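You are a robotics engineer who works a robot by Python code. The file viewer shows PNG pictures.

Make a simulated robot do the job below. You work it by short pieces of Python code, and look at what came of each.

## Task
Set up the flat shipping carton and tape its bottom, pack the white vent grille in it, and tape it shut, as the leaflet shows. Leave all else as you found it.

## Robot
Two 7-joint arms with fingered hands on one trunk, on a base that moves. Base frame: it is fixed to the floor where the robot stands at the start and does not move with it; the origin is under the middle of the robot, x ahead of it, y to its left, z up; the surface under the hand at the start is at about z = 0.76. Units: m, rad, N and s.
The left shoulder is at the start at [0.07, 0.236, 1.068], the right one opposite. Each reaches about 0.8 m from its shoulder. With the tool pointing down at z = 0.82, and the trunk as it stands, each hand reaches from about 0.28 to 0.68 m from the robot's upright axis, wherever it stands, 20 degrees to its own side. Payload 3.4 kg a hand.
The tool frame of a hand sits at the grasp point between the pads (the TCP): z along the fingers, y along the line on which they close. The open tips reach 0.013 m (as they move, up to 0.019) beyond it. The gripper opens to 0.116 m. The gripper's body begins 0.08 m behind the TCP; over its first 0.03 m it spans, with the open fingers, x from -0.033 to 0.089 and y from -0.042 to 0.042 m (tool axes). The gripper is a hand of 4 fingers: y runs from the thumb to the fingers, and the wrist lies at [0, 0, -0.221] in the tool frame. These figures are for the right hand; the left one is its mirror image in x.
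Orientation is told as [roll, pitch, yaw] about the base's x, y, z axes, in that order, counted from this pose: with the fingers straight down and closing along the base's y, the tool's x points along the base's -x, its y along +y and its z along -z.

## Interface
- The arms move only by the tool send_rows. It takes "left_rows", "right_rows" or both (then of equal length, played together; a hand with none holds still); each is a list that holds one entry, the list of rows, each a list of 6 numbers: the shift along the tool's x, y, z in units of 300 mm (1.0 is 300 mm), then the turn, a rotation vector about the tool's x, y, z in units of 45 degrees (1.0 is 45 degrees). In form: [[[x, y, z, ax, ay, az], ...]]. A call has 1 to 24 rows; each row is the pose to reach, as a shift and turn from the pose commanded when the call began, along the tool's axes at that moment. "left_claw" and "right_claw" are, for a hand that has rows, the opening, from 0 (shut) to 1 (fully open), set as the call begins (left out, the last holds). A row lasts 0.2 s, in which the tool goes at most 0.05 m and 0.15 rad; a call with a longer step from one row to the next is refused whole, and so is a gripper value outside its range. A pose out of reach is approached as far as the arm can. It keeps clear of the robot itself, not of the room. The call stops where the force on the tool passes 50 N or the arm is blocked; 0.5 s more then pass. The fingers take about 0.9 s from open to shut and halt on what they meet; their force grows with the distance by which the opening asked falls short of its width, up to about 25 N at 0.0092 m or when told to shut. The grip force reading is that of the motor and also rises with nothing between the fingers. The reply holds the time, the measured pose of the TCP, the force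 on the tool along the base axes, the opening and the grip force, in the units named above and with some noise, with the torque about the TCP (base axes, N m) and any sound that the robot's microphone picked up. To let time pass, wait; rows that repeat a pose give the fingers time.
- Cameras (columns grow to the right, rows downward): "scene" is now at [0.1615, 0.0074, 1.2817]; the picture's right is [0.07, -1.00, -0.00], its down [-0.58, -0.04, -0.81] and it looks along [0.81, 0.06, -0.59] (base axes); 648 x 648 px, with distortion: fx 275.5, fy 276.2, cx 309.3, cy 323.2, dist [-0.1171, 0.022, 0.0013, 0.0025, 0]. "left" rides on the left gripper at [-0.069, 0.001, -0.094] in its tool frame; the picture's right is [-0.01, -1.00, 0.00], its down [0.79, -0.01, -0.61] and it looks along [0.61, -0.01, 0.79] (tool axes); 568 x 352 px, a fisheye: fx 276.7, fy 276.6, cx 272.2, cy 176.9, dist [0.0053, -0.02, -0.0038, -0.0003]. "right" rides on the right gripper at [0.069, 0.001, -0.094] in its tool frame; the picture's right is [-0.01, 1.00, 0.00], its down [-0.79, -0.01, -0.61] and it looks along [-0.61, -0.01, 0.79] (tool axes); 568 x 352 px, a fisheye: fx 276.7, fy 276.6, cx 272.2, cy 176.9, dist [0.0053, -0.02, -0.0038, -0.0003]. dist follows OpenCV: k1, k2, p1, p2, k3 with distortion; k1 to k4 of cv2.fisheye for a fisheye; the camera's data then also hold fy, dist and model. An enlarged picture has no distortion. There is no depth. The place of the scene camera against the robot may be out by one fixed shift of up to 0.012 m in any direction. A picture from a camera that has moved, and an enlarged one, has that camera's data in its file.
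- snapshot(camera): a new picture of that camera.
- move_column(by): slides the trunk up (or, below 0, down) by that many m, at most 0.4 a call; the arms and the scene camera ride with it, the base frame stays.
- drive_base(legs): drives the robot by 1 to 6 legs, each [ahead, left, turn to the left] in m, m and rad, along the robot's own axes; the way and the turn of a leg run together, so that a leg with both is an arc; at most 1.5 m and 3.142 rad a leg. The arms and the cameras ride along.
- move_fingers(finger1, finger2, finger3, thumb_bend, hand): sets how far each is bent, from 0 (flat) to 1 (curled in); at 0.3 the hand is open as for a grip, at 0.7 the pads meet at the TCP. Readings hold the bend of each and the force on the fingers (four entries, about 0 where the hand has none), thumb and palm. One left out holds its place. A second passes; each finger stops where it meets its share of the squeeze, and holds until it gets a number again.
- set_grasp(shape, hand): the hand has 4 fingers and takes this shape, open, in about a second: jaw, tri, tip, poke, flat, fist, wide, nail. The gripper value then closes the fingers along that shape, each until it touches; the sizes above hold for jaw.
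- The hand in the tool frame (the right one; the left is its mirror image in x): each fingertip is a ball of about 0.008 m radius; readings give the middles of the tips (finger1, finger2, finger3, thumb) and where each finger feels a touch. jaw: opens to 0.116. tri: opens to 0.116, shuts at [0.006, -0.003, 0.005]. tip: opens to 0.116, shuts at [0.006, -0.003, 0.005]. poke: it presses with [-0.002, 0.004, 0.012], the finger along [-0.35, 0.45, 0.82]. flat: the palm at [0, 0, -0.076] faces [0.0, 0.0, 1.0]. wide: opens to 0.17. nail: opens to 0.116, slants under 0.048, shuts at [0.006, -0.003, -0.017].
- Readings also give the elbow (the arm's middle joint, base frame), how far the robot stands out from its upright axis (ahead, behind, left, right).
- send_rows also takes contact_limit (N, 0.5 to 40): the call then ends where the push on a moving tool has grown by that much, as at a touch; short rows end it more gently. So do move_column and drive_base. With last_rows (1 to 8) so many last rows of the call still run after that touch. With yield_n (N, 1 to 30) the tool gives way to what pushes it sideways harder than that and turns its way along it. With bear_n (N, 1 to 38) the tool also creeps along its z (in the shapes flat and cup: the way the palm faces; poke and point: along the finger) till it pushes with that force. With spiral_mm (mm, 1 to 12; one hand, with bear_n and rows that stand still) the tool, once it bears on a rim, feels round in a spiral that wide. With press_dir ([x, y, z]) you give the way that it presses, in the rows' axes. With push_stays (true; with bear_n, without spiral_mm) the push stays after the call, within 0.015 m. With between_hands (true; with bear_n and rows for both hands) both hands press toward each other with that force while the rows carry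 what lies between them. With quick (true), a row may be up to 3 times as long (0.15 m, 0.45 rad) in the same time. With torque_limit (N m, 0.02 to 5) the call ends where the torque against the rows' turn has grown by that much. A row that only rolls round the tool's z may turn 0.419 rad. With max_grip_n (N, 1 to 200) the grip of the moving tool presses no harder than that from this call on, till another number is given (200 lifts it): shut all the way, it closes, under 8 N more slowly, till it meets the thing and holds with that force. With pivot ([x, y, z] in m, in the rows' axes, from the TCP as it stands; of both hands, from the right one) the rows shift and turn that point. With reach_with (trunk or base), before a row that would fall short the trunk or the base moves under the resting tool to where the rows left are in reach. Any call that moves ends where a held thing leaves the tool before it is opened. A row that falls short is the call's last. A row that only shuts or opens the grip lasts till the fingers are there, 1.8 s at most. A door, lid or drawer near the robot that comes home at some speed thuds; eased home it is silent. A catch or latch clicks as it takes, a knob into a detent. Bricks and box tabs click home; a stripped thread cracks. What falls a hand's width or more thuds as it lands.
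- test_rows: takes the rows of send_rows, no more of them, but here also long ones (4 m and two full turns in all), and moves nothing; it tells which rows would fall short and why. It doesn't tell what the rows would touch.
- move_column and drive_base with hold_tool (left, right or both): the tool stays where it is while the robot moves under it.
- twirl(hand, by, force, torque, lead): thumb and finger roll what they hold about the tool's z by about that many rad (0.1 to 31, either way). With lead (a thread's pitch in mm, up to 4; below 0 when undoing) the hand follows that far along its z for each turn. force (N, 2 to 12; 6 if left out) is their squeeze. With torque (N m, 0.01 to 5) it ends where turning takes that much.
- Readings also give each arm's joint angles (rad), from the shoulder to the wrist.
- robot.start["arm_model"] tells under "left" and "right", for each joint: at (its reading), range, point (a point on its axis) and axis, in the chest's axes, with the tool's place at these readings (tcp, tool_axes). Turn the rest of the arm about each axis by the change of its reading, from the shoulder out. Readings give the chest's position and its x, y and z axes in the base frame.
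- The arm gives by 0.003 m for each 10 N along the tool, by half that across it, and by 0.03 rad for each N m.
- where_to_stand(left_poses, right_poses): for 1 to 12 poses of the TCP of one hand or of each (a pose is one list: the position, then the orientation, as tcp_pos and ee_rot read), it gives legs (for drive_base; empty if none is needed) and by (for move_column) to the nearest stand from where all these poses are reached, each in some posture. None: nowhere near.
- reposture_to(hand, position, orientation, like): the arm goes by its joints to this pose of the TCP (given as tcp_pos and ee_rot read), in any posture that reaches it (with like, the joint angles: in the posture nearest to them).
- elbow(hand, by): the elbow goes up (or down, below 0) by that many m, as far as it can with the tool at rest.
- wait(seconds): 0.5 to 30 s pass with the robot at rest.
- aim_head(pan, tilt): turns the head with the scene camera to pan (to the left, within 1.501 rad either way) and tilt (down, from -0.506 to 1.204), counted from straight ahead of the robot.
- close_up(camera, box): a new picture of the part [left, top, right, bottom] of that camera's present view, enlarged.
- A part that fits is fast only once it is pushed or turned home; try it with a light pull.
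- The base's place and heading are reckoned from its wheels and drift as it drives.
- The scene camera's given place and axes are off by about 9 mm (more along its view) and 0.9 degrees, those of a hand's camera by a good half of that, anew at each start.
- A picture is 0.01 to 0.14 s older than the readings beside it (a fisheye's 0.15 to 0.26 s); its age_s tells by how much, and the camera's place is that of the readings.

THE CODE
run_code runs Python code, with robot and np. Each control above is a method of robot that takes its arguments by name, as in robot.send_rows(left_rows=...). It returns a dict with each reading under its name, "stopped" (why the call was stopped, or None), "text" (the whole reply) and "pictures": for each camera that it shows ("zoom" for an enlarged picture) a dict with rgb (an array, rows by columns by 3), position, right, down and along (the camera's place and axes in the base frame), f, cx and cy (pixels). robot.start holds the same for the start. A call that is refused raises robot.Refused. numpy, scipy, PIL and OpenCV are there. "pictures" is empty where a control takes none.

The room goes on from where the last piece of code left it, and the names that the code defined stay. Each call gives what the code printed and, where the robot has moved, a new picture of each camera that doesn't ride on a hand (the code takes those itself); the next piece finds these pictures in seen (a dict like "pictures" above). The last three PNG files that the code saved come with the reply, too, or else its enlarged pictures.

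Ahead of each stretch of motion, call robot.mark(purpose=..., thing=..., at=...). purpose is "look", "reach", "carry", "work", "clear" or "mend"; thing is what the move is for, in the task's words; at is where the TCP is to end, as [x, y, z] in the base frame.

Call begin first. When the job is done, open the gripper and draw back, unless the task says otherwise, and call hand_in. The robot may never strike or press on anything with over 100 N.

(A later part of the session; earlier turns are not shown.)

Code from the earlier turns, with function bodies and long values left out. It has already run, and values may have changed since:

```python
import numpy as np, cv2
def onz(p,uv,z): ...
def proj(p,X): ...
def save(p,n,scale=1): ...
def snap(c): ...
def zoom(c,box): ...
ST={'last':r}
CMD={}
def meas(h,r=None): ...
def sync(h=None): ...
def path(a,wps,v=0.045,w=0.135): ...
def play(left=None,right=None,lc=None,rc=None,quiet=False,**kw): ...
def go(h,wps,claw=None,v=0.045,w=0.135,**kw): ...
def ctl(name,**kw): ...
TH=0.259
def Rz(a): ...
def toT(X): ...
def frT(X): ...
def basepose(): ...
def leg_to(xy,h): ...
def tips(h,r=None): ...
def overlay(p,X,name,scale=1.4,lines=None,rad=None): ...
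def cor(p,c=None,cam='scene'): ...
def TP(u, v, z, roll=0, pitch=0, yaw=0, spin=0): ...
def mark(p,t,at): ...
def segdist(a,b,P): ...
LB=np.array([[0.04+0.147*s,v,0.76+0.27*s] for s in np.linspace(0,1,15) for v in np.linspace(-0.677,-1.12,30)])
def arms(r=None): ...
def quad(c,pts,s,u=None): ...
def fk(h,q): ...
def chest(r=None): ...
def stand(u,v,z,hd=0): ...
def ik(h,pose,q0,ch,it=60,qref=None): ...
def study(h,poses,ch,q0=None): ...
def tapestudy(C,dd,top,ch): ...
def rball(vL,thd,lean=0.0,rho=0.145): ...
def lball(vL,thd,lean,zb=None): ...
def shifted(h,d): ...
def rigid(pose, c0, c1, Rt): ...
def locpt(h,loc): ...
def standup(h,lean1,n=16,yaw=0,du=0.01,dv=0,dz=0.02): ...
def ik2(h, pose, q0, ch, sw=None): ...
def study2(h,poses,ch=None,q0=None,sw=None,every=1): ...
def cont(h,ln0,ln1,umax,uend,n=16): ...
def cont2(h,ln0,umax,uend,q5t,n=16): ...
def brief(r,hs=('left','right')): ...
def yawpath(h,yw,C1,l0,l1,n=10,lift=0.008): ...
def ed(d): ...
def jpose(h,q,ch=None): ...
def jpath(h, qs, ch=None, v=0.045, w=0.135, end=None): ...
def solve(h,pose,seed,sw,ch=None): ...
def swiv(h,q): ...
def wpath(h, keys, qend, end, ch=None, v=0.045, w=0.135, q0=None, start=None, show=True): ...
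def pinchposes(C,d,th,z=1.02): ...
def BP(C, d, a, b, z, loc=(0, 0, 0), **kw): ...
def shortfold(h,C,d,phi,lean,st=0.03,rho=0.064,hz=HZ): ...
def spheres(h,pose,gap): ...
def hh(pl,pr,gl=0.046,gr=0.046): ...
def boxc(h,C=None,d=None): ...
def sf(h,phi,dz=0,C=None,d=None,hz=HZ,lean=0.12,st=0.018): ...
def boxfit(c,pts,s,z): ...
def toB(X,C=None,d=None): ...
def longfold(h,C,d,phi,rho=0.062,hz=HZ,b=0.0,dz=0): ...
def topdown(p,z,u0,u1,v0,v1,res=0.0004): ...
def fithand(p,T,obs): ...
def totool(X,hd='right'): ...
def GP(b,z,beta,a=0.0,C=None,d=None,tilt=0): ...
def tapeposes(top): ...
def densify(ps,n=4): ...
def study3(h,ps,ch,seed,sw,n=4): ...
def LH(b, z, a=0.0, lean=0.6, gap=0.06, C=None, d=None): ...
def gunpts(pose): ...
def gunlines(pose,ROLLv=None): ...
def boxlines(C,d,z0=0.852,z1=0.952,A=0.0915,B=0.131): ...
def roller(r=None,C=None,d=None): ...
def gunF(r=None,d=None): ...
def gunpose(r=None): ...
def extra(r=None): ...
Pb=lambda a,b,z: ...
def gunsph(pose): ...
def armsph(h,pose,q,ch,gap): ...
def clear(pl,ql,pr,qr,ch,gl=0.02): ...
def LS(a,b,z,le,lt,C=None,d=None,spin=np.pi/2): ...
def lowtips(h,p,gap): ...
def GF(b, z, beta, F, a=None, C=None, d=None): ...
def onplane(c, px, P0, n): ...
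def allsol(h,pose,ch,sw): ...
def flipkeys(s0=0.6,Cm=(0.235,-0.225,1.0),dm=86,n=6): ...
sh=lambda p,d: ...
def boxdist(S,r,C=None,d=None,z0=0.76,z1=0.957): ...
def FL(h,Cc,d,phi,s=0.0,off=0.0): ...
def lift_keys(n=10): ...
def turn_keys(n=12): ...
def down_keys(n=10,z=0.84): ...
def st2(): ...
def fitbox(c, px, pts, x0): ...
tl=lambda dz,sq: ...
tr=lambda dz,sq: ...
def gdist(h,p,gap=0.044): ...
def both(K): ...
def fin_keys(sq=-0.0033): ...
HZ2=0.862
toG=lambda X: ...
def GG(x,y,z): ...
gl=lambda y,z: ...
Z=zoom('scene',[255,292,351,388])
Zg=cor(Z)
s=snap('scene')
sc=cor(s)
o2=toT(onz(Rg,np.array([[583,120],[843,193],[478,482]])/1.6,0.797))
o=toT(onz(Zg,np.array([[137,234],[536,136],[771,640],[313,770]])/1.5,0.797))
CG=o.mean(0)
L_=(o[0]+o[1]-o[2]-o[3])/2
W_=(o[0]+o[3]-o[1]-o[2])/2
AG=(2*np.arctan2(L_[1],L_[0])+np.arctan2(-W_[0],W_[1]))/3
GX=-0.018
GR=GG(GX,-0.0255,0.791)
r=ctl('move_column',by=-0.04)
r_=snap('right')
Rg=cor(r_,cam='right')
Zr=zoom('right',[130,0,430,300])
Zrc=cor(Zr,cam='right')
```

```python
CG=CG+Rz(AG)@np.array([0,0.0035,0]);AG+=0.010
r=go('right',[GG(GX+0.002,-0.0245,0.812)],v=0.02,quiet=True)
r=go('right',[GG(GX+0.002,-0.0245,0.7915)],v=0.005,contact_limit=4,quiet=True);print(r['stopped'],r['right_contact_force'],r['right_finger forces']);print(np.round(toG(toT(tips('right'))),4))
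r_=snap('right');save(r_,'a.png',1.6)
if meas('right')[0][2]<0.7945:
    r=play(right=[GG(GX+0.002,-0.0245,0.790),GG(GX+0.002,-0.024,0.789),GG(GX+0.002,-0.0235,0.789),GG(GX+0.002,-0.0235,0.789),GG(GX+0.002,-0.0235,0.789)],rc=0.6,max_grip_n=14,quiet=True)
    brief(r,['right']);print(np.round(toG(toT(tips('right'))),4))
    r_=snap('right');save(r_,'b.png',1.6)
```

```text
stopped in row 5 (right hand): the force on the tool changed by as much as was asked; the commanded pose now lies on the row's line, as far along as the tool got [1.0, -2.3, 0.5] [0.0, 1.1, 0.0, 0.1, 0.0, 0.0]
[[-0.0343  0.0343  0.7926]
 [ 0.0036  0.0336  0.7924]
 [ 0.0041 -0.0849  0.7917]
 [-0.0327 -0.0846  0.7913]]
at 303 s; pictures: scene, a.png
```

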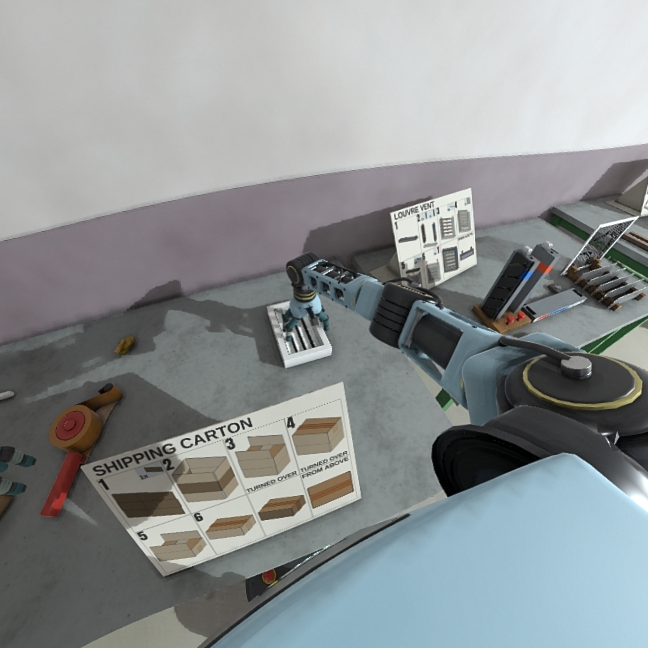

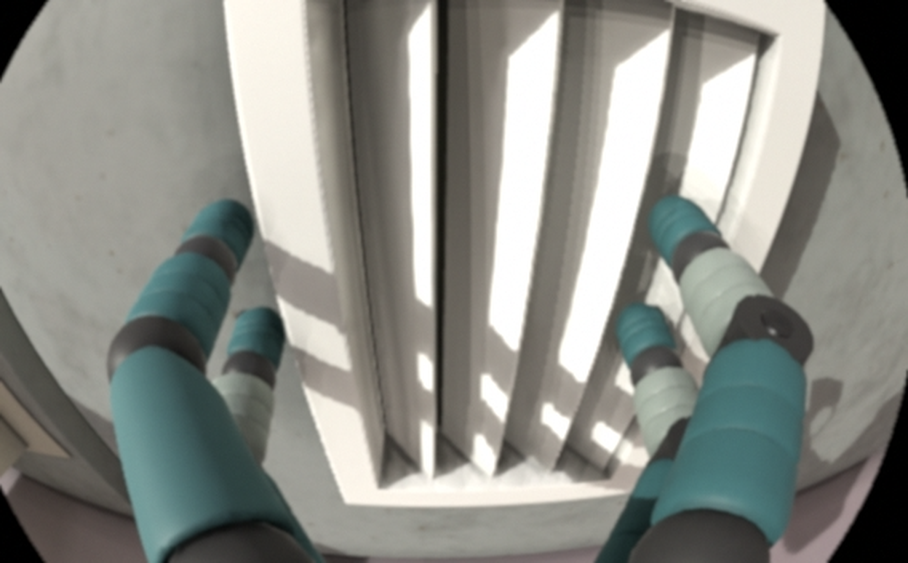

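```python
print(ST['last']['right_touch'])
r=play(right=[GG(GX+0.002,-0.025,0.7955),GG(GX+0.002,-0.0252,0.7935),GG(GX+0.002,-0.0252,0.7915),GG(GX+0.002,-0.0252,0.7915)],rc=0.85,quiet=True)
print(r['stopped'],r['right_contact_force'],r['right_finger forces'],r.get('right_touch'));print(np.round(toG(toT(tips('right'))),4))
r=play(right=[GG(GX+0.002,-0.0245,0.7915)]*3,rc=0.6,max_grip_n=14,quiet=True)
brief(r,['right']);print(r.get('right_touch'));print(np.round(toG(toT(tips('right'))),4))
r_=snap('right');save(r_,'a.png',1.6)
Z=zoom('scene',[270,295,340,365]);save(Z,'b.png',1.4)
```

```text
[None, [-0.0233, 0.0654, 0.0112], None, None]
None [0.0, -0.9, 1.0] [0.7, 1.5, 0.1, 0.1, 0.0, 0.0] [[0.0157, 0.0637, 0.0102], [-0.0213, 0.0622, 0.0108], None, None]
[[-0.0361  0.0342  0.786 ]
 [ 0.0021  0.0339  0.786 ]
 [ 0.0028 -0.0805  0.7853]
 [-0.0342 -0.0809  0.7859]]
t 305.8 stopped: None
  right [ 1.0623 -0.7868  0.79  ] [ 0.002 -0.008  0.25 ] F [-0.4, 0.1, 0.1] T [-0.03, -0.04, -0.06] gap 0.086 grip 14.2 ff [13.8, 13.6, 13.0, 0.0, 14.2, 0.0]
  | left_mean force: [0.03, 0.25, 0.08]
  | right_mean force: [-0.34, 0.34, 0.2]
  | right_touch: [[0.0191, 0.0474, 0.0013], [-0.018, 0.047, 0.0006], [-0.0189, -0.047, 0.0026], [0.0185, -0.0466, 0.0031]]
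[[0.0191, 0.0474, 0.0013], [-0.018, 0.047, 0.0006], [-0.0189, -0.047, 0.0026], [0.0185, -0.0466, 0.0031]]
[[-0.0359  0.0289  0.786 ]
 [ 0.0016  0.0278  0.7855]
 [ 0.0024 -0.0766  0.7847]
 [-0.035  -0.0763  0.7861]]
at 306 s; pictures: scene, a.png, b.png
```

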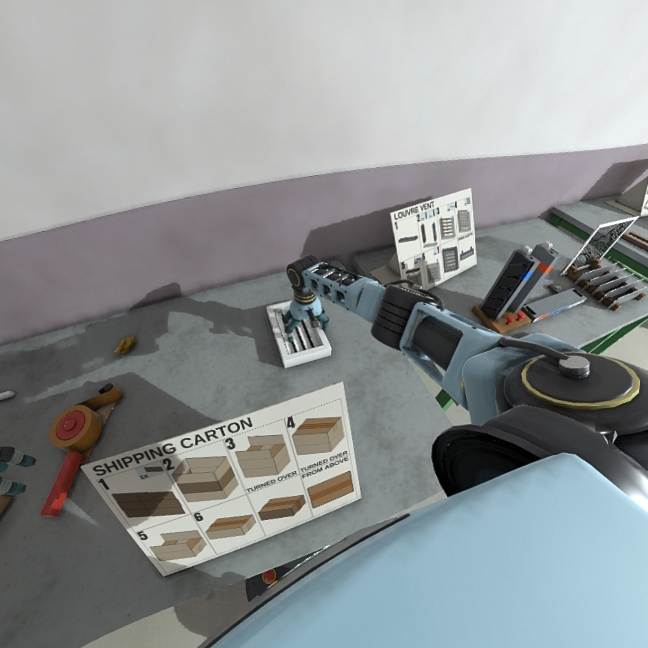

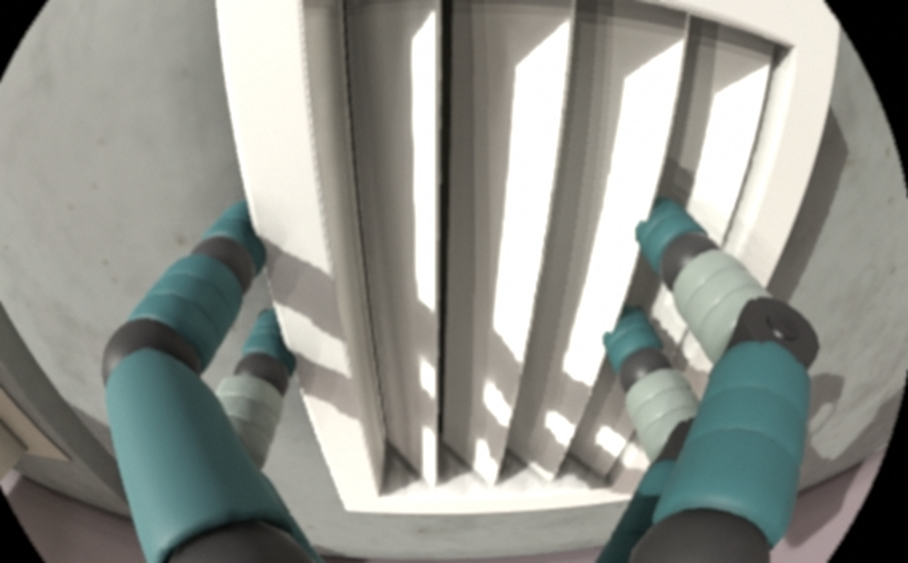

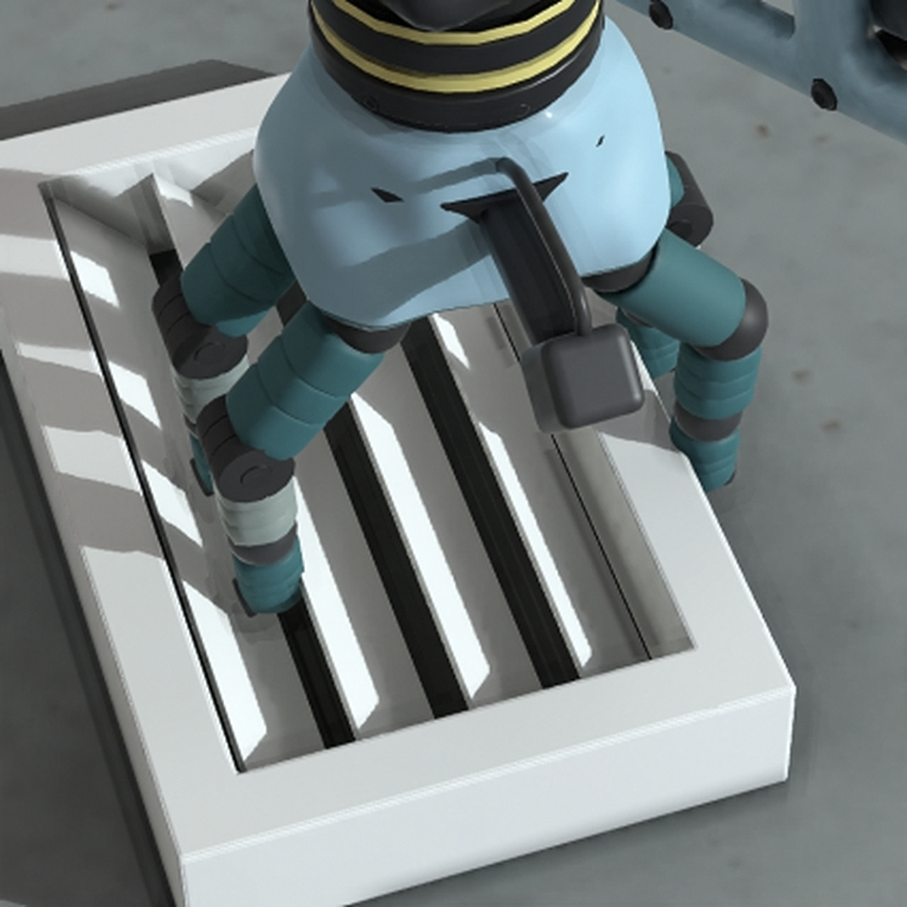

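```python
mark('carry','the white vent grille into the carton',frT([0.2,-0.2,0.80]))
r=go('right',[shifted('right',[0,0,0.025])],v=0.01,quiet=True);brief(r,['right'])
r_=snap('right');save(r_,'a.png',1.6)
C1=np.array([0.2214,-0.1979]);D1=np.radians(62.3)
def PK(z,a=0.012,b=0.0,C=None,d=None):
    C=C1 if C is None else C;d=D1 if d is None else d
    return BP(C,d,a,b,z,[-0.017,0.0225,0],spin=-np.pi/2)
qr=np.array(r['right_joint angles']);ql=np.array(r['left_joint angles'])
for st in [(-0.236,-0.3435,1.27,0),(-0.22,-0.37,1.27,0.15),(-0.22,-0.39,1.27,0.25)]:
    print(st);c2=stand(*st)
    study3('right',[PK(1.0),PK(0.80),sf('right',78,hz=HZ2),sf('right',127,hz=HZ2),longfold('right',C1,D1,0,hz=HZ2),longfold('right',C1,D1,88,hz=HZ2)],c2,qr,1.0)
    study3('left',[sf('left',10,hz=HZ2),sf('left',78,hz=HZ2),sf('left',127,hz=HZ2),longfold('left',C1,D1,0,hz=HZ2),longfold('left',C1,D1,88,hz=HZ2),LH(0.09,0.868,lean=0.55)],c2,[0.8,1,-0.8,2,1.2,-1.5,-2.2],1.2)
```

```text
t 306.9 stopped: None
  right [ 1.0643 -0.7877  0.8156] [ 0.002 -0.006  0.249] F [0.5, 0.2, -4.5] T [-0.12, 0.04, 0.0] gap 0.0866 grip 14.2 ff [13.7, 13.5, 13.3, 0.0, 14.0, 0.1]
  | right_touch: [[0.0189, 0.047, 0.0011], [-0.0193, 0.0467, 0.001], [-0.0195, -0.0472, 0.0035], [0.0178, -0.0471, 0.0031]]
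(-0.236, -0.3435, 1.27, 0)
r 3 tcp [ 0.201 -0.199  1.   ] err 0.000 sw 1.00 q [ 1.19 -0.3  -1.23  1.01  1.01 -1.74  0.11] el [ 0.07 -0.47  1.19] wr [ 0.2  -0.2   1.22] dL 0.283
r 7 tcp [ 0.201 -0.199  0.8  ] err 0.004 sw 1.00 q [ 0.9  -0.62 -0.99  0.2   0.51 -1.2  -0.24] el [ 0.   -0.4   1.15] wr [ 0.2  -0.2   1.02] dL 0.353
r 11 tcp [ 0.287 -0.212  0.889] err 0.022 sw 1.00 q [ 1.12 -0.57 -0.47  0.2   0.32 -1.37 -2.02] el [ 0.04 -0.42  1.2 ] wr [ 0.28 -0.25  1.11] dL 0.337
r 15 tcp [ 0.28  -0.208  0.84 ] err 0.029 sw 1.00 q [ 1.02 -0.56 -0.52  0.2   0.31 -1.26 -2.01] el [ 0.04 -0.42  1.18] wr [ 0.26 -0.25  1.07] dL 0.329
r 19 tcp [ 0.166 -0.304  0.925] err 0.101 sw 1.00 q [ 1.13 -0.65  0.45  0.2  -0.58 -1.51 -2.13] el [ 0.05 -0.42  1.2 ] wr [ 0.28 -0.25  1.12] dL 0.334
r 23 tcp [ 0.229 -0.255  0.882] err 0.023 sw 1.00 q [ 1.12 -0.65  0.45  0.2  -0.58 -1.51 -2.13] el [ 0.05 -0.42  1.2 ] wr [ 0.28 -0.25  1.11] dL 0.334
l 3 tcp [ 0.113 -0.161  0.919] err 0.000 sw 1.20 q [ 0.55  1.01 -0.99  2.28  0.92 -1.53 -2.52] el [-0.07  0.11  1.14] wr [ 0.09 -0.15  1.14] dL 0.516
l 7 tcp [ 0.156 -0.184  0.889] err 0.000 sw 1.20 q [ 0.7   0.86 -1.15  2.06  0.9  -1.46 -2.55] el [-0.03  0.08  1.13] wr [ 0.13 -0.17  1.11] dL 0.495
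l 11 tcp [ 0.163 -0.188  0.84 ] err 0.000 sw 1.20 q [ 0.66  0.8  -1.21  1.91  0.83 -1.36 -2.58] el [-0.03  0.07  1.11] wr [ 0.14 -0.18  1.06] dL 0.494
l 15 tcp [ 0.278 -0.09   0.932] err 0.000 sw 1.20 q [ 0.51  0.99 -0.72  1.85  0.99 -1.15 -2.64] el [-0.07  0.11  1.14] wr [ 0.19 -0.05  1.13] dL 0.600
l 19 tcp [ 0.232 -0.149  0.888] err 0.000 sw 1.20 q [ 0.54  0.92 -1.03  2.04  0.52 -1.21 -2.27] el [-0.06  0.1   1.12] wr [ 0.13 -0.14  1.08] dL 0.533
l 23 tcp [ 0.154 -0.163  0.881] err 0.000 sw 1.20 q [ 0.06  1.07 -0.74  2.26  0.48 -0.98 -1.  ] el [-0.14  0.12  1.12] wr [ 0.05 -0.11  1.07] dL 0.516
(-0.22, -0.37, 1.27, 0.15)
r 3 tcp [ 0.201 -0.199  1.   ] err 0.000 sw 1.00 q [ 1.16 -0.16 -1.21  1.19  1.03 -1.78  0.28] el [ 0.12 -0.49  1.17] wr [ 0.2  -0.2   1.22] dL 0.248
r 7 tcp [ 0.201 -0.199  0.8  ] err 0.000 sw 1.00 q [ 0.92 -0.31 -1.41  0.65  0.9  -1.29  0.07] el [ 0.06 -0.45  1.12] wr [ 0.2  -0.2   1.02] dL 0.271
r 11 tcp [ 0.287 -0.212  0.889] err 0.005 sw 1.00 q [ 1.14 -0.47 -0.64  0.2   0.53 -1.4  -1.93] el [ 0.08 -0.42  1.19] wr [ 0.3  -0.23  1.11] dL 0.322
r 15 tcp [ 0.28  -0.208  0.84 ] err 0.013 sw 1.00 q [ 1.03 -0.49 -0.47  0.2   0.3  -1.3  -1.94] el [ 0.07 -0.42  1.17] wr [ 0.29 -0.23  1.06] dL 0.313
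r 19 tcp [ 0.166 -0.304  0.925] err 0.137 sw 1.00 q [ 1.07 -0.59  0.44  0.2  -0.59 -1.42 -2.02] el [ 0.08 -0.42  1.18] wr [ 0.29 -0.23  1.09] dL 0.320
r 23 tcp [ 0.229 -0.255  0.882] err 0.047 sw 1.00 q [ 1.07 -0.59  0.44  0.2  -0.59 -1.42 -2.02] el [ 0.08 -0.42  1.18] wr [ 0.29 -0.23  1.09] dL 0.320
l 3 tcp [ 0.113 -0.161  0.919] err 0.000 sw 1.20 q [ 0.69  0.93 -1.12  2.22  0.95 -1.53 -2.62] el [-0.09  0.09  1.14] wr [ 0.09 -0.15  1.14] dL 0.516
l 7 tcp [ 0.156 -0.184  0.889] err 0.000 sw 1.20 q [ 0.8   0.77 -1.25  1.99  0.93 -1.46 -2.64] el [-0.06  0.07  1.13] wr [ 0.13 -0.17  1.11] dL 0.495
l 11 tcp [ 0.163 -0.188  0.84 ] err 0.000 sw 1.20 q [ 0.75  0.71 -1.3   1.85  0.86 -1.35 -2.67] el [-0.05  0.05  1.11] wr [ 0.14 -0.18  1.06] dL 0.494
l 15 tcp [ 0.278 -0.09   0.932] err 0.000 sw 1.20 q [ 0.73  0.88 -0.93  1.75  1.04 -1.14 -2.73] el [-0.08  0.09  1.14] wr [ 0.19 -0.05  1.13] dL 0.600
l 19 tcp [ 0.232 -0.149  0.888] err 0.000 sw 1.20 q [ 0.67  0.84 -1.16  1.97  0.57 -1.17 -2.36] el [-0.08  0.08  1.12] wr [ 0.13 -0.14  1.08] dL 0.533
l 23 tcp [ 0.154 -0.163  0.881] err 0.000 sw 1.20 q [ 0.28  1.03 -0.92  2.2   0.58 -0.96 -1.12] el [-0.16  0.1   1.12] wr [ 0.05 -0.11  1.07] dL 0.516
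(-0.22, -0.39, 1.27, 0.25)
r 3 tcp [ 0.201 -0.199  1.   ] err 0.000 sw 1.00 q [ 1.15 -0.08 -1.19  1.24  1.03 -1.79  0.34] el [ 0.13 -0.49  1.17] wr [ 0.2  -0.2   1.22] dL 0.238
r 7 tcp [ 0.201 -0.199  0.8  ] err 0.000 sw 1.00 q [ 0.91 -0.22 -1.38  0.73  0.89 -1.31  0.14] el [ 0.08 -0.46  1.12] wr [ 0.2  -0.2   1.02] dL 0.251
r 11 tcp [ 0.287 -0.212  0.889] err 0.000 sw 1.00 q [ 1.17 -0.32 -1.17  0.33  1.08 -1.4  -1.8 ] el [ 0.1  -0.44  1.18] wr [ 0.31 -0.22  1.11] dL 0.297
r 15 tcp [ 0.28  -0.208  0.84 ] err 0.007 sw 1.00 q [ 1.05 -0.43 -0.45  0.2   0.32 -1.31 -1.91] el [ 0.09 -0.42  1.17] wr [ 0.29 -0.23  1.06] dL 0.306
r 19 tcp [ 0.166 -0.304  0.925] err 0.000 sw 1.00 q [ 0.8   0.48 -1.23  1.97  0.82 -1.53 -1.11] el [ 0.11 -0.65  1.1 ] wr [ 0.14 -0.35  1.14] dL 0.105
r 23 tcp [ 0.229 -0.255  0.882] err 0.000 sw 1.00 q [ 0.95  0.09 -1.26  1.25  0.91 -1.57 -1.36] el [ 0.12 -0.54  1.12] wr [ 0.23 -0.26  1.1 ] dL 0.172
l 3 tcp [ 0.113 -0.161  0.919] err 0.000 sw 1.20 q [ 0.78  0.85 -1.18  2.13  0.98 -1.52 -2.72] el [-0.12  0.08  1.14] wr [ 0.09 -0.15  1.14] dL 0.516
l 7 tcp [ 0.156 -0.184  0.889] err 0.000 sw 1.20 q [ 0.86  0.69 -1.29  1.9   0.96 -1.45 -2.74] el [-0.08  0.05  1.13] wr [ 0.13 -0.17  1.11] dL 0.495
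l 11 tcp [ 0.163 -0.188  0.84 ] err 0.000 sw 1.20 q [ 0.81  0.63 -1.34  1.76  0.9  -1.34 -2.77] el [-0.08  0.03  1.11] wr [ 0.14 -0.18  1.06] dL 0.494
l 15 tcp [ 0.278 -0.09   0.932] err 0.000 sw 1.20 q [ 0.86  0.77 -1.05  1.61  1.1  -1.13 -2.82] el [-0.09  0.07  1.14] wr [ 0.19 -0.05  1.13] dL 0.600
l 19 tcp [ 0.232 -0.149  0.888] err 0.000 sw 1.20 q [ 0.76  0.75 -1.22  1.87  0.63 -1.14 -2.46] el [-0.1   0.06  1.12] wr [ 0.13 -0.14  1.08] dL 0.533
l 23 tcp [ 0.154 -0.163  0.881] err 0.000 sw 1.20 q [ 0.43  0.97 -1.03  2.11  0.67 -0.95 -1.23] el [-0.18  0.08  1.12] wr [ 0.05 -0.11  1.07] dL 0.516
at 307 s; pictures: scene, a.png
```

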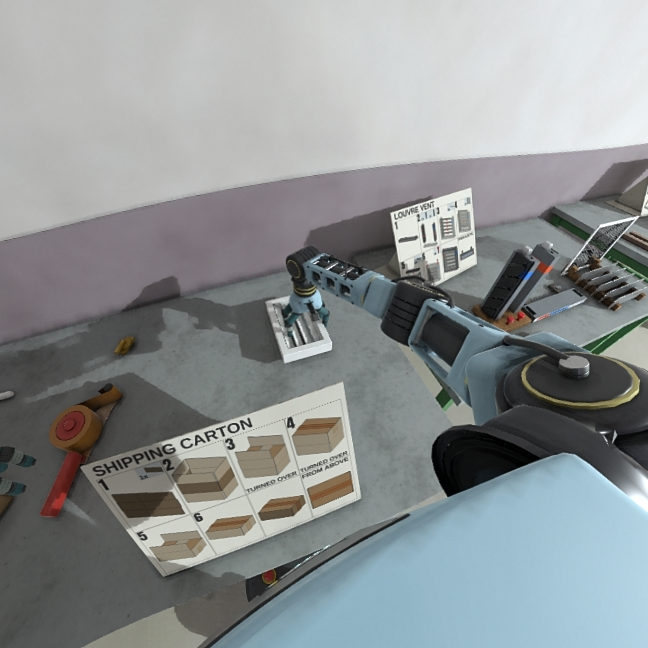

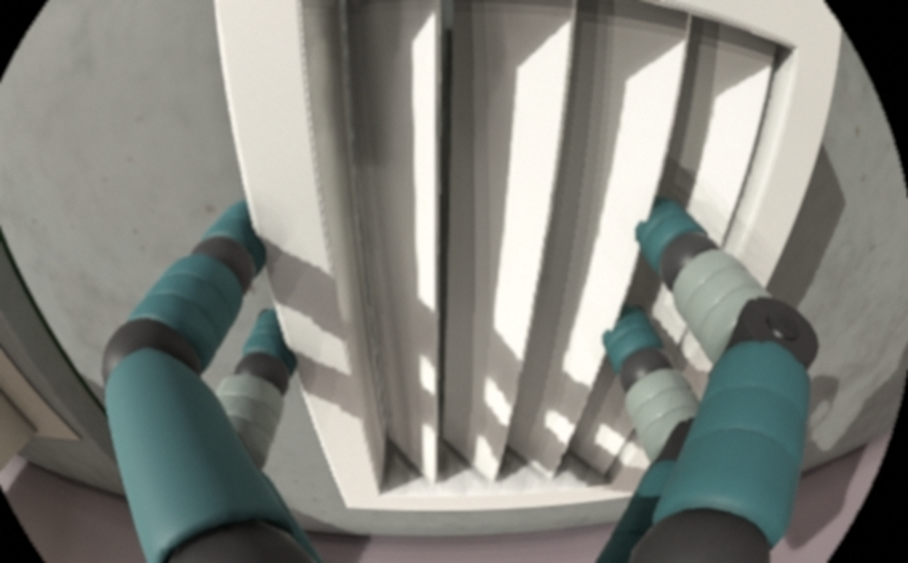

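```python
STP=(-0.17,-0.365,1.25,0.25);c2=stand(*STP)
study3('right',[PK(1.0),PK(0.80),sf('right',78,hz=HZ2),sf('right',127,hz=HZ2),longfold('right',C1,D1,0,hz=HZ2),longfold('right',C1,D1,88,hz=HZ2)],c2,qr,1.0)
study3('left',[sf('left',10,hz=HZ2),sf('left',78,hz=HZ2),sf('left',127,hz=HZ2),longfold('left',C1,D1,0,hz=HZ2),longfold('left',C1,D1,88,hz=HZ2),LH(0.09,0.868,lean=0.55)],c2,[0.8,1,-0.8,2,1.2,-1.5,-2.2],1.2)
RT2=TP(0.395,-1.0,1.02,spin=-0.15)
pr=path(CMD['right'],[shifted('right',[-0.02,0.02,0.08]),RT2],v=0.04);study2('right',pr,every=3)
r=play(right=pr,quiet=True);brief(r,['right']);arms()
if not r['stopped'] and r['right_contact_force'][2]<-3 and min(segdist(toT(meas('right')[0]-0.221*meas('right')[1][:,2]),toT(r['right_elbow']),LB),1)>0.09 and r['right_elbow'][2]>1.13:
    r=ctl('aim_head',pan=0.0,tilt=0.95)
    r=ctl('drive_base',legs=[leg_to(frT([STP[0],STP[1],0]),TH+STP[3])]);print(r['stopped']);sync();arms();print(toT(chest()[0]),basepose()[2]-TH)
    s=snap('scene');sc=cor(s);pp=proj(sc,frT([[*C1,0.9]]))[0]
    Z=zoom('scene',[pp[0]-110,pp[1]-110,pp[0]+110,pp[1]+110]);save(Z,'a.png',1.4)
    r_=snap('right');save(r_,'b.png',1.6)
```

```text
r 3 tcp [ 0.201 -0.199  1.   ] err 0.000 sw 1.00 q [ 1.11  0.01 -1.2   1.55  1.08 -1.89  0.53] el [ 0.19 -0.49  1.14] wr [ 0.2  -0.2   1.22] dL 0.214
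r 7 tcp [ 0.201 -0.199  0.8  ] err 0.000 sw 1.00 q [ 0.86 -0.01 -1.43  1.22  0.86 -1.45  0.38] el [ 0.15 -0.49  1.08] wr [ 0.2  -0.2   1.02] dL 0.192
r 11 tcp [ 0.287 -0.212  0.889] err 0.000 sw 1.00 q [ 1.03  0.03 -1.21  1.1   1.06 -1.58 -1.45] el [ 0.18 -0.5   1.12] wr [ 0.31 -0.22  1.11] dL 0.197
r 15 tcp [ 0.28  -0.208  0.84 ] err 0.000 sw 1.00 q [ 0.97 -0.01 -1.26  0.99  1.03 -1.47 -1.48] el [ 0.17 -0.49  1.1 ] wr [ 0.3  -0.22  1.06] dL 0.201
r 19 tcp [ 0.166 -0.304  0.925] err 0.000 sw 1.00 q [ 0.78  0.56 -1.25  2.21  0.8  -1.61 -0.97] el [ 0.16 -0.65  1.08] wr [ 0.14 -0.35  1.14] dL 0.065
r 23 tcp [ 0.229 -0.255  0.882] err 0.000 sw 1.00 q [ 0.9   0.23 -1.27  1.59  0.92 -1.67 -1.19] el [ 0.17 -0.56  1.09] wr [ 0.23 -0.26  1.1 ] dL 0.135
l 3 tcp [ 0.113 -0.161  0.919] err 0.000 sw 1.20 q [ 0.79  0.9  -1.23  2.34  0.97 -1.57 -2.55] el [-0.07  0.11  1.12] wr [ 0.09 -0.15  1.14] dL 0.516
l 7 tcp [ 0.156 -0.184  0.889] err 0.000 sw 1.20 q [ 0.87  0.74 -1.34  2.12  0.94 -1.51 -2.56] el [-0.04  0.08  1.11] wr [ 0.13 -0.17  1.11] dL 0.495
l 11 tcp [ 0.163 -0.188  0.84 ] err 0.000 sw 1.20 q [ 0.82  0.69 -1.41  1.99  0.86 -1.4  -2.59] el [-0.04  0.07  1.1 ] wr [ 0.14 -0.18  1.06] dL 0.494
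l 15 tcp [ 0.278 -0.09   0.932] err 0.000 sw 1.20 q [ 0.77  0.88 -0.99  1.9   1.04 -1.19 -2.66] el [-0.07  0.11  1.12] wr [ 0.19 -0.05  1.13] dL 0.600
l 19 tcp [ 0.232 -0.149  0.888] err 0.000 sw 1.20 q [ 0.75  0.83 -1.27  2.1   0.56 -1.24 -2.3 ] el [-0.07  0.09  1.11] wr [ 0.13 -0.14  1.08] dL 0.533
l 23 tcp [ 0.154 -0.163  0.881] err 0.000 sw 1.20 q [ 0.39  1.05 -1.08  2.33  0.54 -1.01 -1.06] el [-0.15  0.12  1.11] wr [ 0.05 -0.11  1.07] dL 0.516
r 2 tcp [ 0.49  -1.122  0.896] err 0.000 sw 1.09 q [ 0.93  0.67 -0.89  1.16  1.03 -1.58 -0.98] el [ 0.22 -1.27  1.13] wr [ 0.49 -1.12  1.12] dL 0.176
r 5 tcp [ 0.433 -1.049  0.971] err 0.000 sw 1.09 q [ 1.    0.68 -0.93  1.52  1.12 -1.78 -0.57] el [ 0.23 -1.27  1.14] wr [ 0.43 -1.05  1.19] dL 0.181
r 7 tcp [ 0.395 -1.     1.02 ] err 0.000 sw 1.09 q [ 1.1   0.62 -0.98  1.65  1.2  -1.88 -0.31] el [ 0.24 -1.25  1.16] wr [ 0.4  -1.    1.24] dL 0.185
t 309.0 stopped: None
  right [ 0.9131 -0.6801  1.0179] [-0.003 -0.001  0.108] F [-0.7, 0.6, -4.0] T [-0.11, 0.05, -0.02] gap 0.0866 grip 13.9 ff [13.8, 13.5, 13.2, 0.0, 13.9, 0.1]
  | right_touch: [[0.0189, 0.048, 0.0017], [-0.0191, 0.0481, 0.002], [-0.0189, -0.0475, 0.0021], [0.0177, -0.0459, 0.0043]]
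  left tcp [ 0.2183 -0.5569  1.0154] wrist [ 0.2156 -0.5004  1.2291] elbow [-0.0852 -0.4447  1.211 ] leaflet d 0.125 q [1.084, 1.237, -1.059, 1.822, 1.674, -1.567, -1.48]
  right tcp [ 0.3926 -1.0004  1.0179] wrist [ 0.3925 -0.9997  1.2389] elbow [ 0.2415 -1.2553  1.162 ] leaflet d 0.189 q [1.119, 0.642, -1.012, 1.674, 1.222, -1.864, -0.286]
None
  left tcp [0.187  0.0379 1.0154] wrist [0.1845 0.0943 1.2291] elbow [-0.1196  0.1493  1.208 ] leaflet d 0.715 q [1.084, 1.237, -1.059, 1.822, 1.674, -1.567, -1.48]
  right tcp [ 0.3591 -0.4046  1.0181] wrist [ 0.3583 -0.4051  1.2391] elbow [ 0.2031 -0.6643  1.1609] leaflet d 0.133 q [1.115, 0.646, -1.011, 1.682, 1.222, -1.859, -0.284]
[-0.1635 -0.3631  1.251 ] 0.254
at 314 s; pictures: scene, a.png, b.png
```

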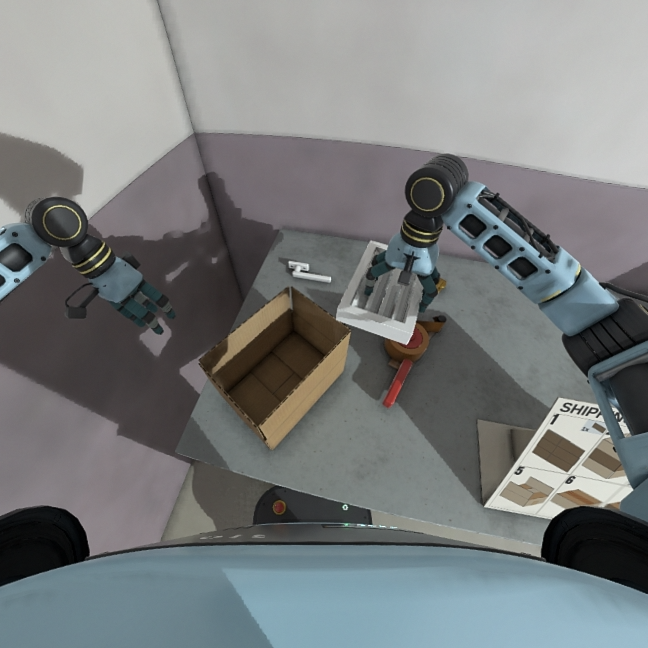

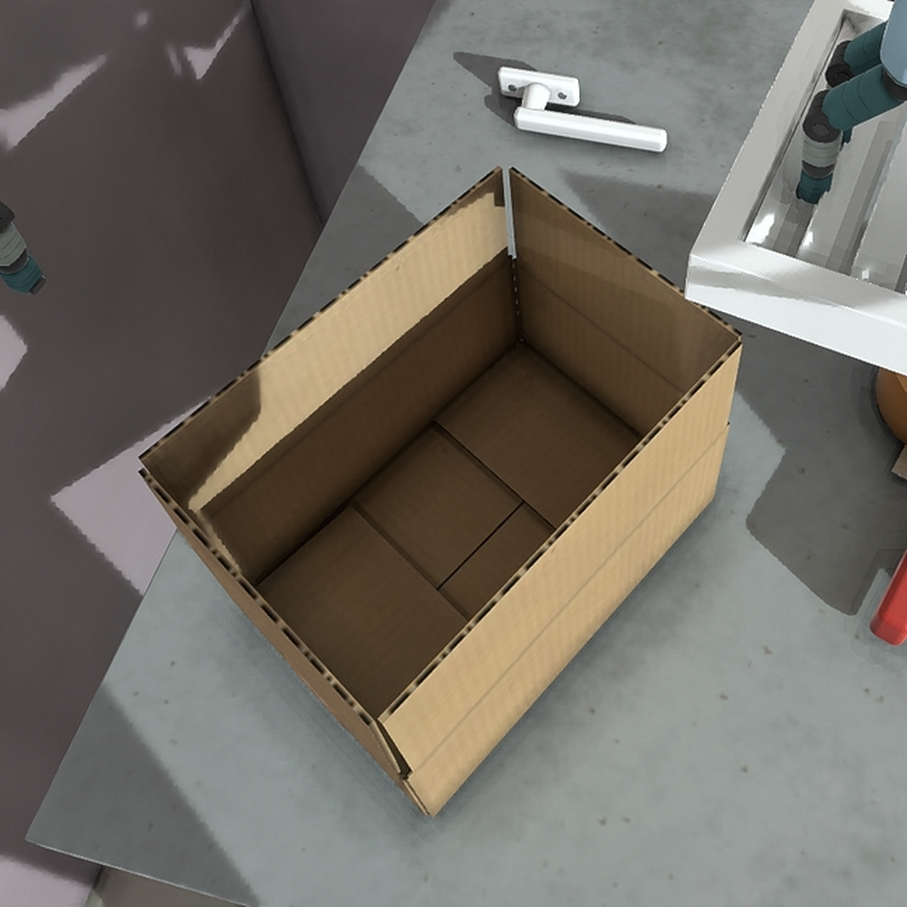

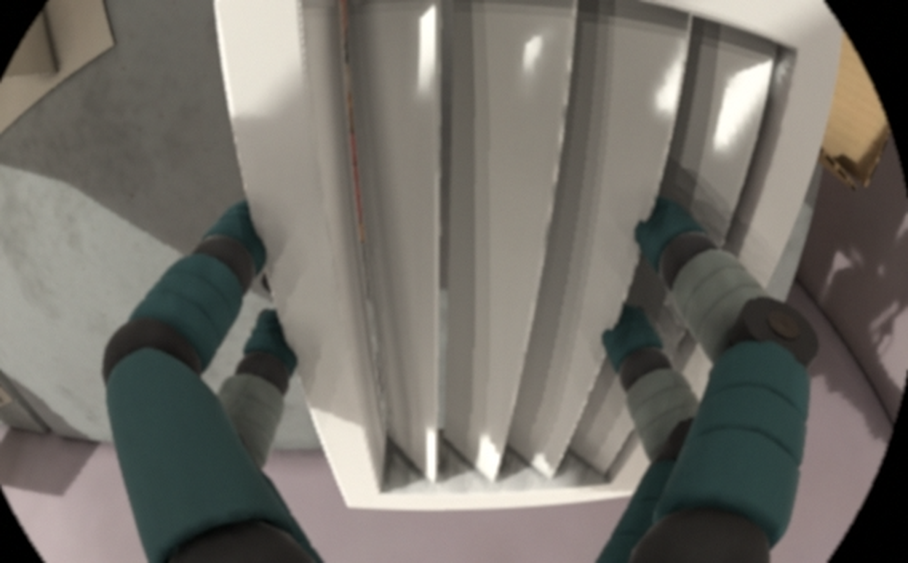

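```python
Zc=cor(Z)
qb=boxfit(Zc,[[379,722],[743,338],[506,165],[137,467]],1.4,0.952)
qh=boxfit(Zc,[[407,779],[729,424],[514,256]],1.4,0.862)
q0_=toT(onz(Zc,np.array([[431,816],[717,500]])/1.4,0.761));print(q0_)
C1=qb[:,:2].mean(0);dd=(qb[1]+qb[2]-qb[0]-qb[3]);dd=(qb[1]-qb[0])+(qb[2]-qb[3]);D1=np.arctan2(dd[1],dd[0])+np.pi/2;print(C1,np.degrees(D1))
print(toB(qb),toB(qh),toB(q0_))
mark('carry','the white vent grille into the carton',PK(0.80)[0])
r=go('right',[PK(1.005)],v=0.04,quiet=True);arms()
Z=zoom('scene',[pp[0]-120,pp[1]-130,pp[0]+110,pp[1]+100]);save(Z,'a.png',1.4);Zc=cor(Z)
def grl(p):
    cs=[(-0.017+sx*0.109,0.0225+sy*0.0695) for sx,sy in ((1,1),(1,-1),(-1,-1),(-1,1))];w=lambda c,z:p[0]+p[1]@[c[0],c[1],z]
    return [(w(cs[i],z),w(cs[(i+1)%4],z)) for i in range(4) for z in (-0.007,0.030)]
overlay(Zc,[frT([*C1,0.952])],'b.png',1.4,lines=boxlines(C1,D1,0.862,0.952)+grl(meas('right')))
r_=snap('right');save(r_,'c.png',1.6)
```

```text
[[ 0.0612 -0.2137  0.952 ]
 [ 0.2916 -0.3314  0.952 ]
 [ 0.3794 -0.175   0.952 ]
 [ 0.1453 -0.0564  0.952 ]] [0.2587 0.1794 0.2625] [-27.0614  60.6834 153.1412] [ 0.2203 -0.1944  0.952 ]
[[ 0.0566 -0.2144  0.862 ]
 [ 0.2902 -0.3336  0.862 ]
 [ 0.3807 -0.1739  0.862 ]] [0.2623 0.1836] [-27.042  60.473] [ 0.2187 -0.1941  0.862 ]
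[[ 0.0569 -0.2134  0.761 ]
 [ 0.2887 -0.3363  0.761 ]]
[ 0.2194 -0.1941] 63.04062727359193
[[-0.0892  0.1321  0.952 ]
 [-0.0896 -0.1266  0.952 ]
 [ 0.0896 -0.134   0.952 ]
 [ 0.0892  0.1285  0.952 ]] [[-0.0918  0.1359  0.862 ]
 [-0.0922 -0.1264  0.862 ]
 [ 0.0912 -0.1346  0.862 ]] [[-0.0908  0.136   0.761 ]
 [-0.0953 -0.1262  0.761 ]]
  left tcp [0.1872 0.0352 1.0157] wrist [0.1847 0.0917 1.2294] elbow [-0.1169  0.1475  1.2103] leaflet d 0.712 q [1.086, 1.236, -1.059, 1.824, 1.674, -1.569, -1.477]
  right tcp [ 0.1991 -0.1972  1.0042] wrist [ 0.1988 -0.1968  1.2252] elbow [ 0.2126 -0.5003  1.1787] leaflet d 0.232 q [1.281, 0.063, -1.358, 1.595, 1.278, -1.763, 0.625]
at 316 s; pictures: scene, a.png, b.png, c.png
```

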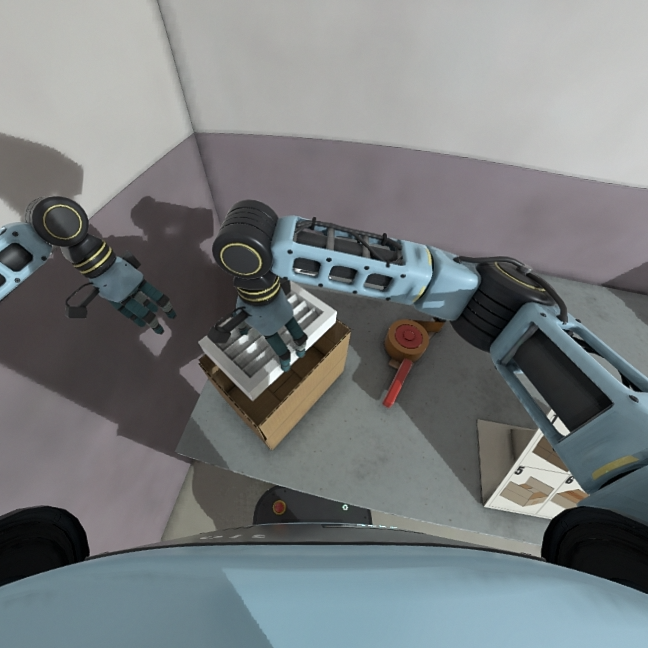

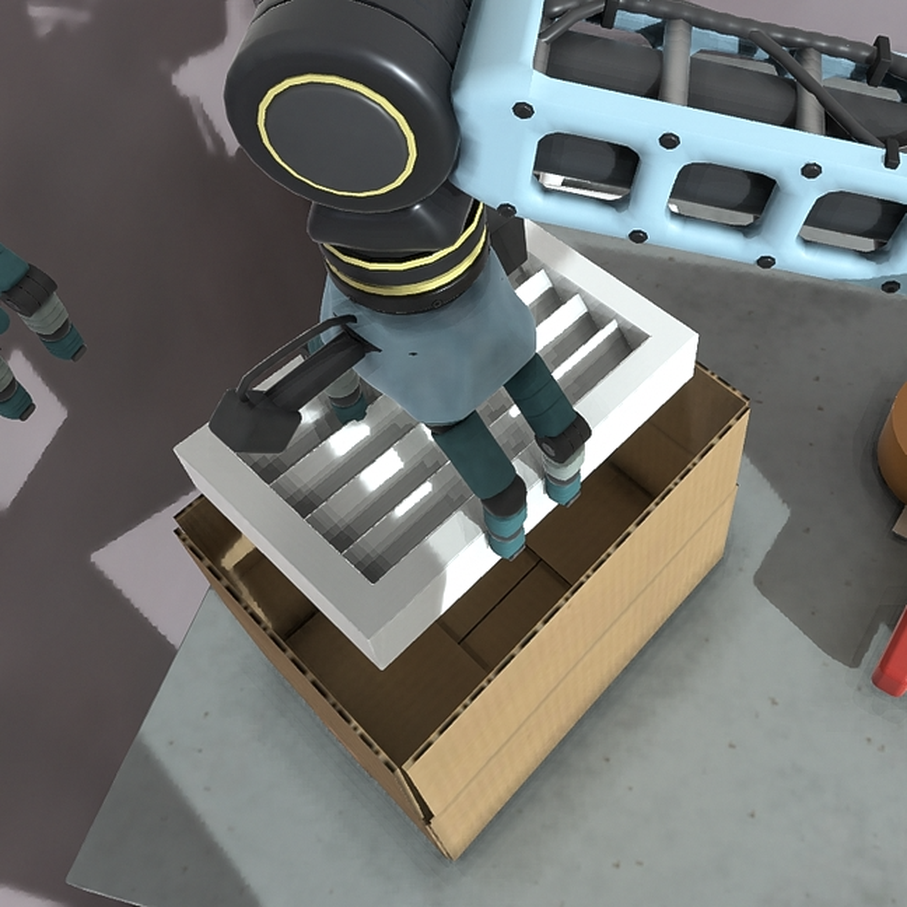

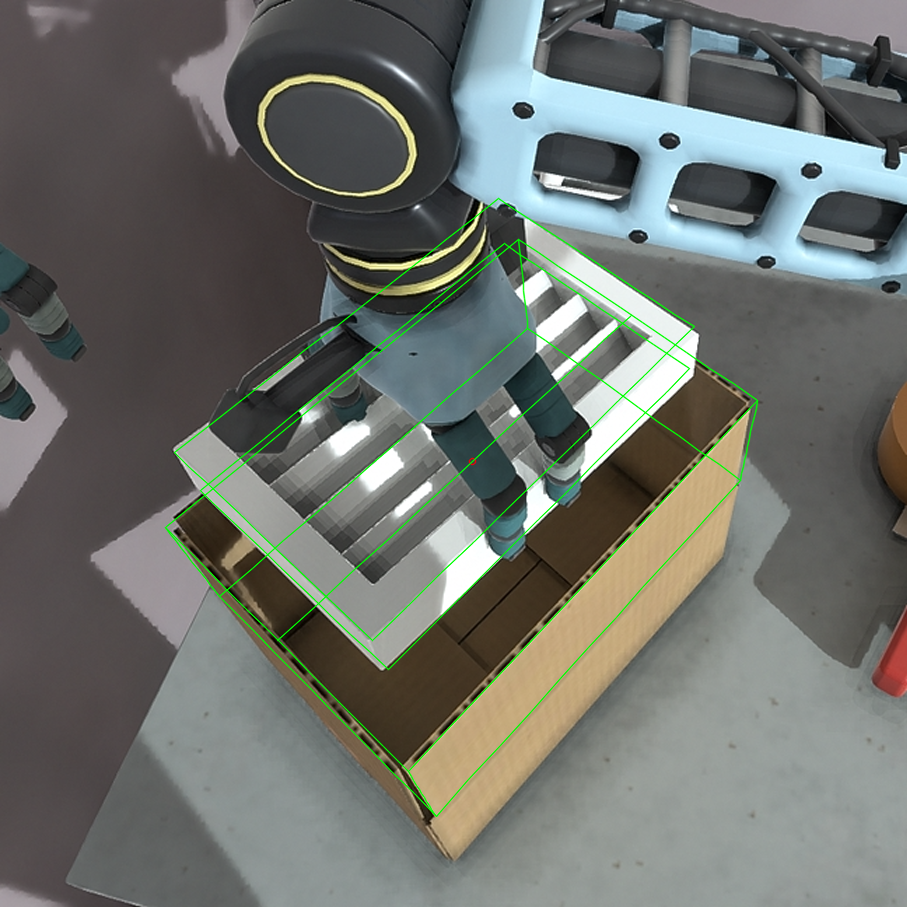

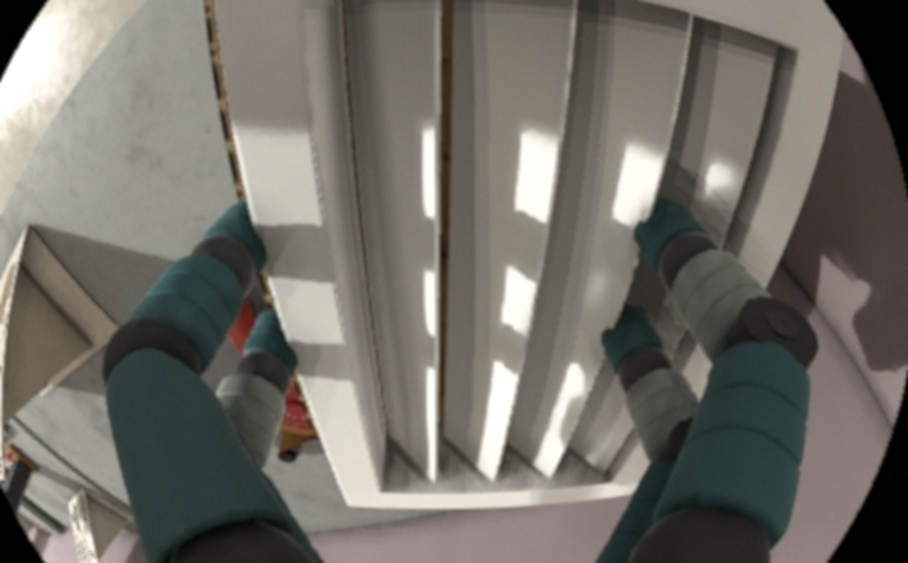

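```python
r=go('right',[PK(0.975,a=0.008),PK(0.94,a=0.0105),PK(0.90,a=0.011)],v=0.02,contact_limit=5,quiet=True);print(r['stopped'],r['right_contact_force'],meas('right')[0][2])
if not r['stopped']:
    r=go('right',[PK(0.815,a=0.011)],v=0.018,quiet=True);print(r['stopped'],r['right_contact_force'],r['right_finger forces'])
    r=go('right',[PK(0.792,a=0.011)],v=0.005,contact_limit=6,quiet=True);print(r['stopped'],r['right_contact_force'],r['right_finger forces'],meas('right')[0][2])
arms()
Z=zoom('scene',[pp[0]-110,pp[1]-110,pp[0]+110,pp[1]+110]);save(Z,'a.png',1.4)
r_=snap('right');save(r_,'b.png',1.6)
```

```text
None [-0.3, -0.4, -4.4] 0.9011
None [0.2, -0.7, -3.7] [14.0, 13.2, 12.6, 0.1, 14.5, 0.1]
stopped in row 5 (right hand): the force on the tool changed by as much as was asked; the commanded pose now lies on the row's line, as far along as the tool got [0.6, -0.2, -1.6] [14.3, 13.2, 12.4, 0.0, 14.8, 0.1] 0.7992
  left tcp [0.1868 0.0378 1.0153] wrist [0.1843 0.0943 1.229 ] elbow [-0.1185  0.1516  1.2089] leaflet d 0.715 q [1.084, 1.234, -1.059, 1.822, 1.672, -1.569, -1.478]
  right tcp [ 0.1981 -0.1988  0.7992] wrist [ 0.1962 -0.1981  1.0202] elbow [ 0.1755 -0.4969  1.0965] leaflet d 0.192 q [0.993, 0.009, -1.625, 1.264, 1.016, -1.356, 0.485]
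at 325 s; pictures: scene, a.png, b.png
```

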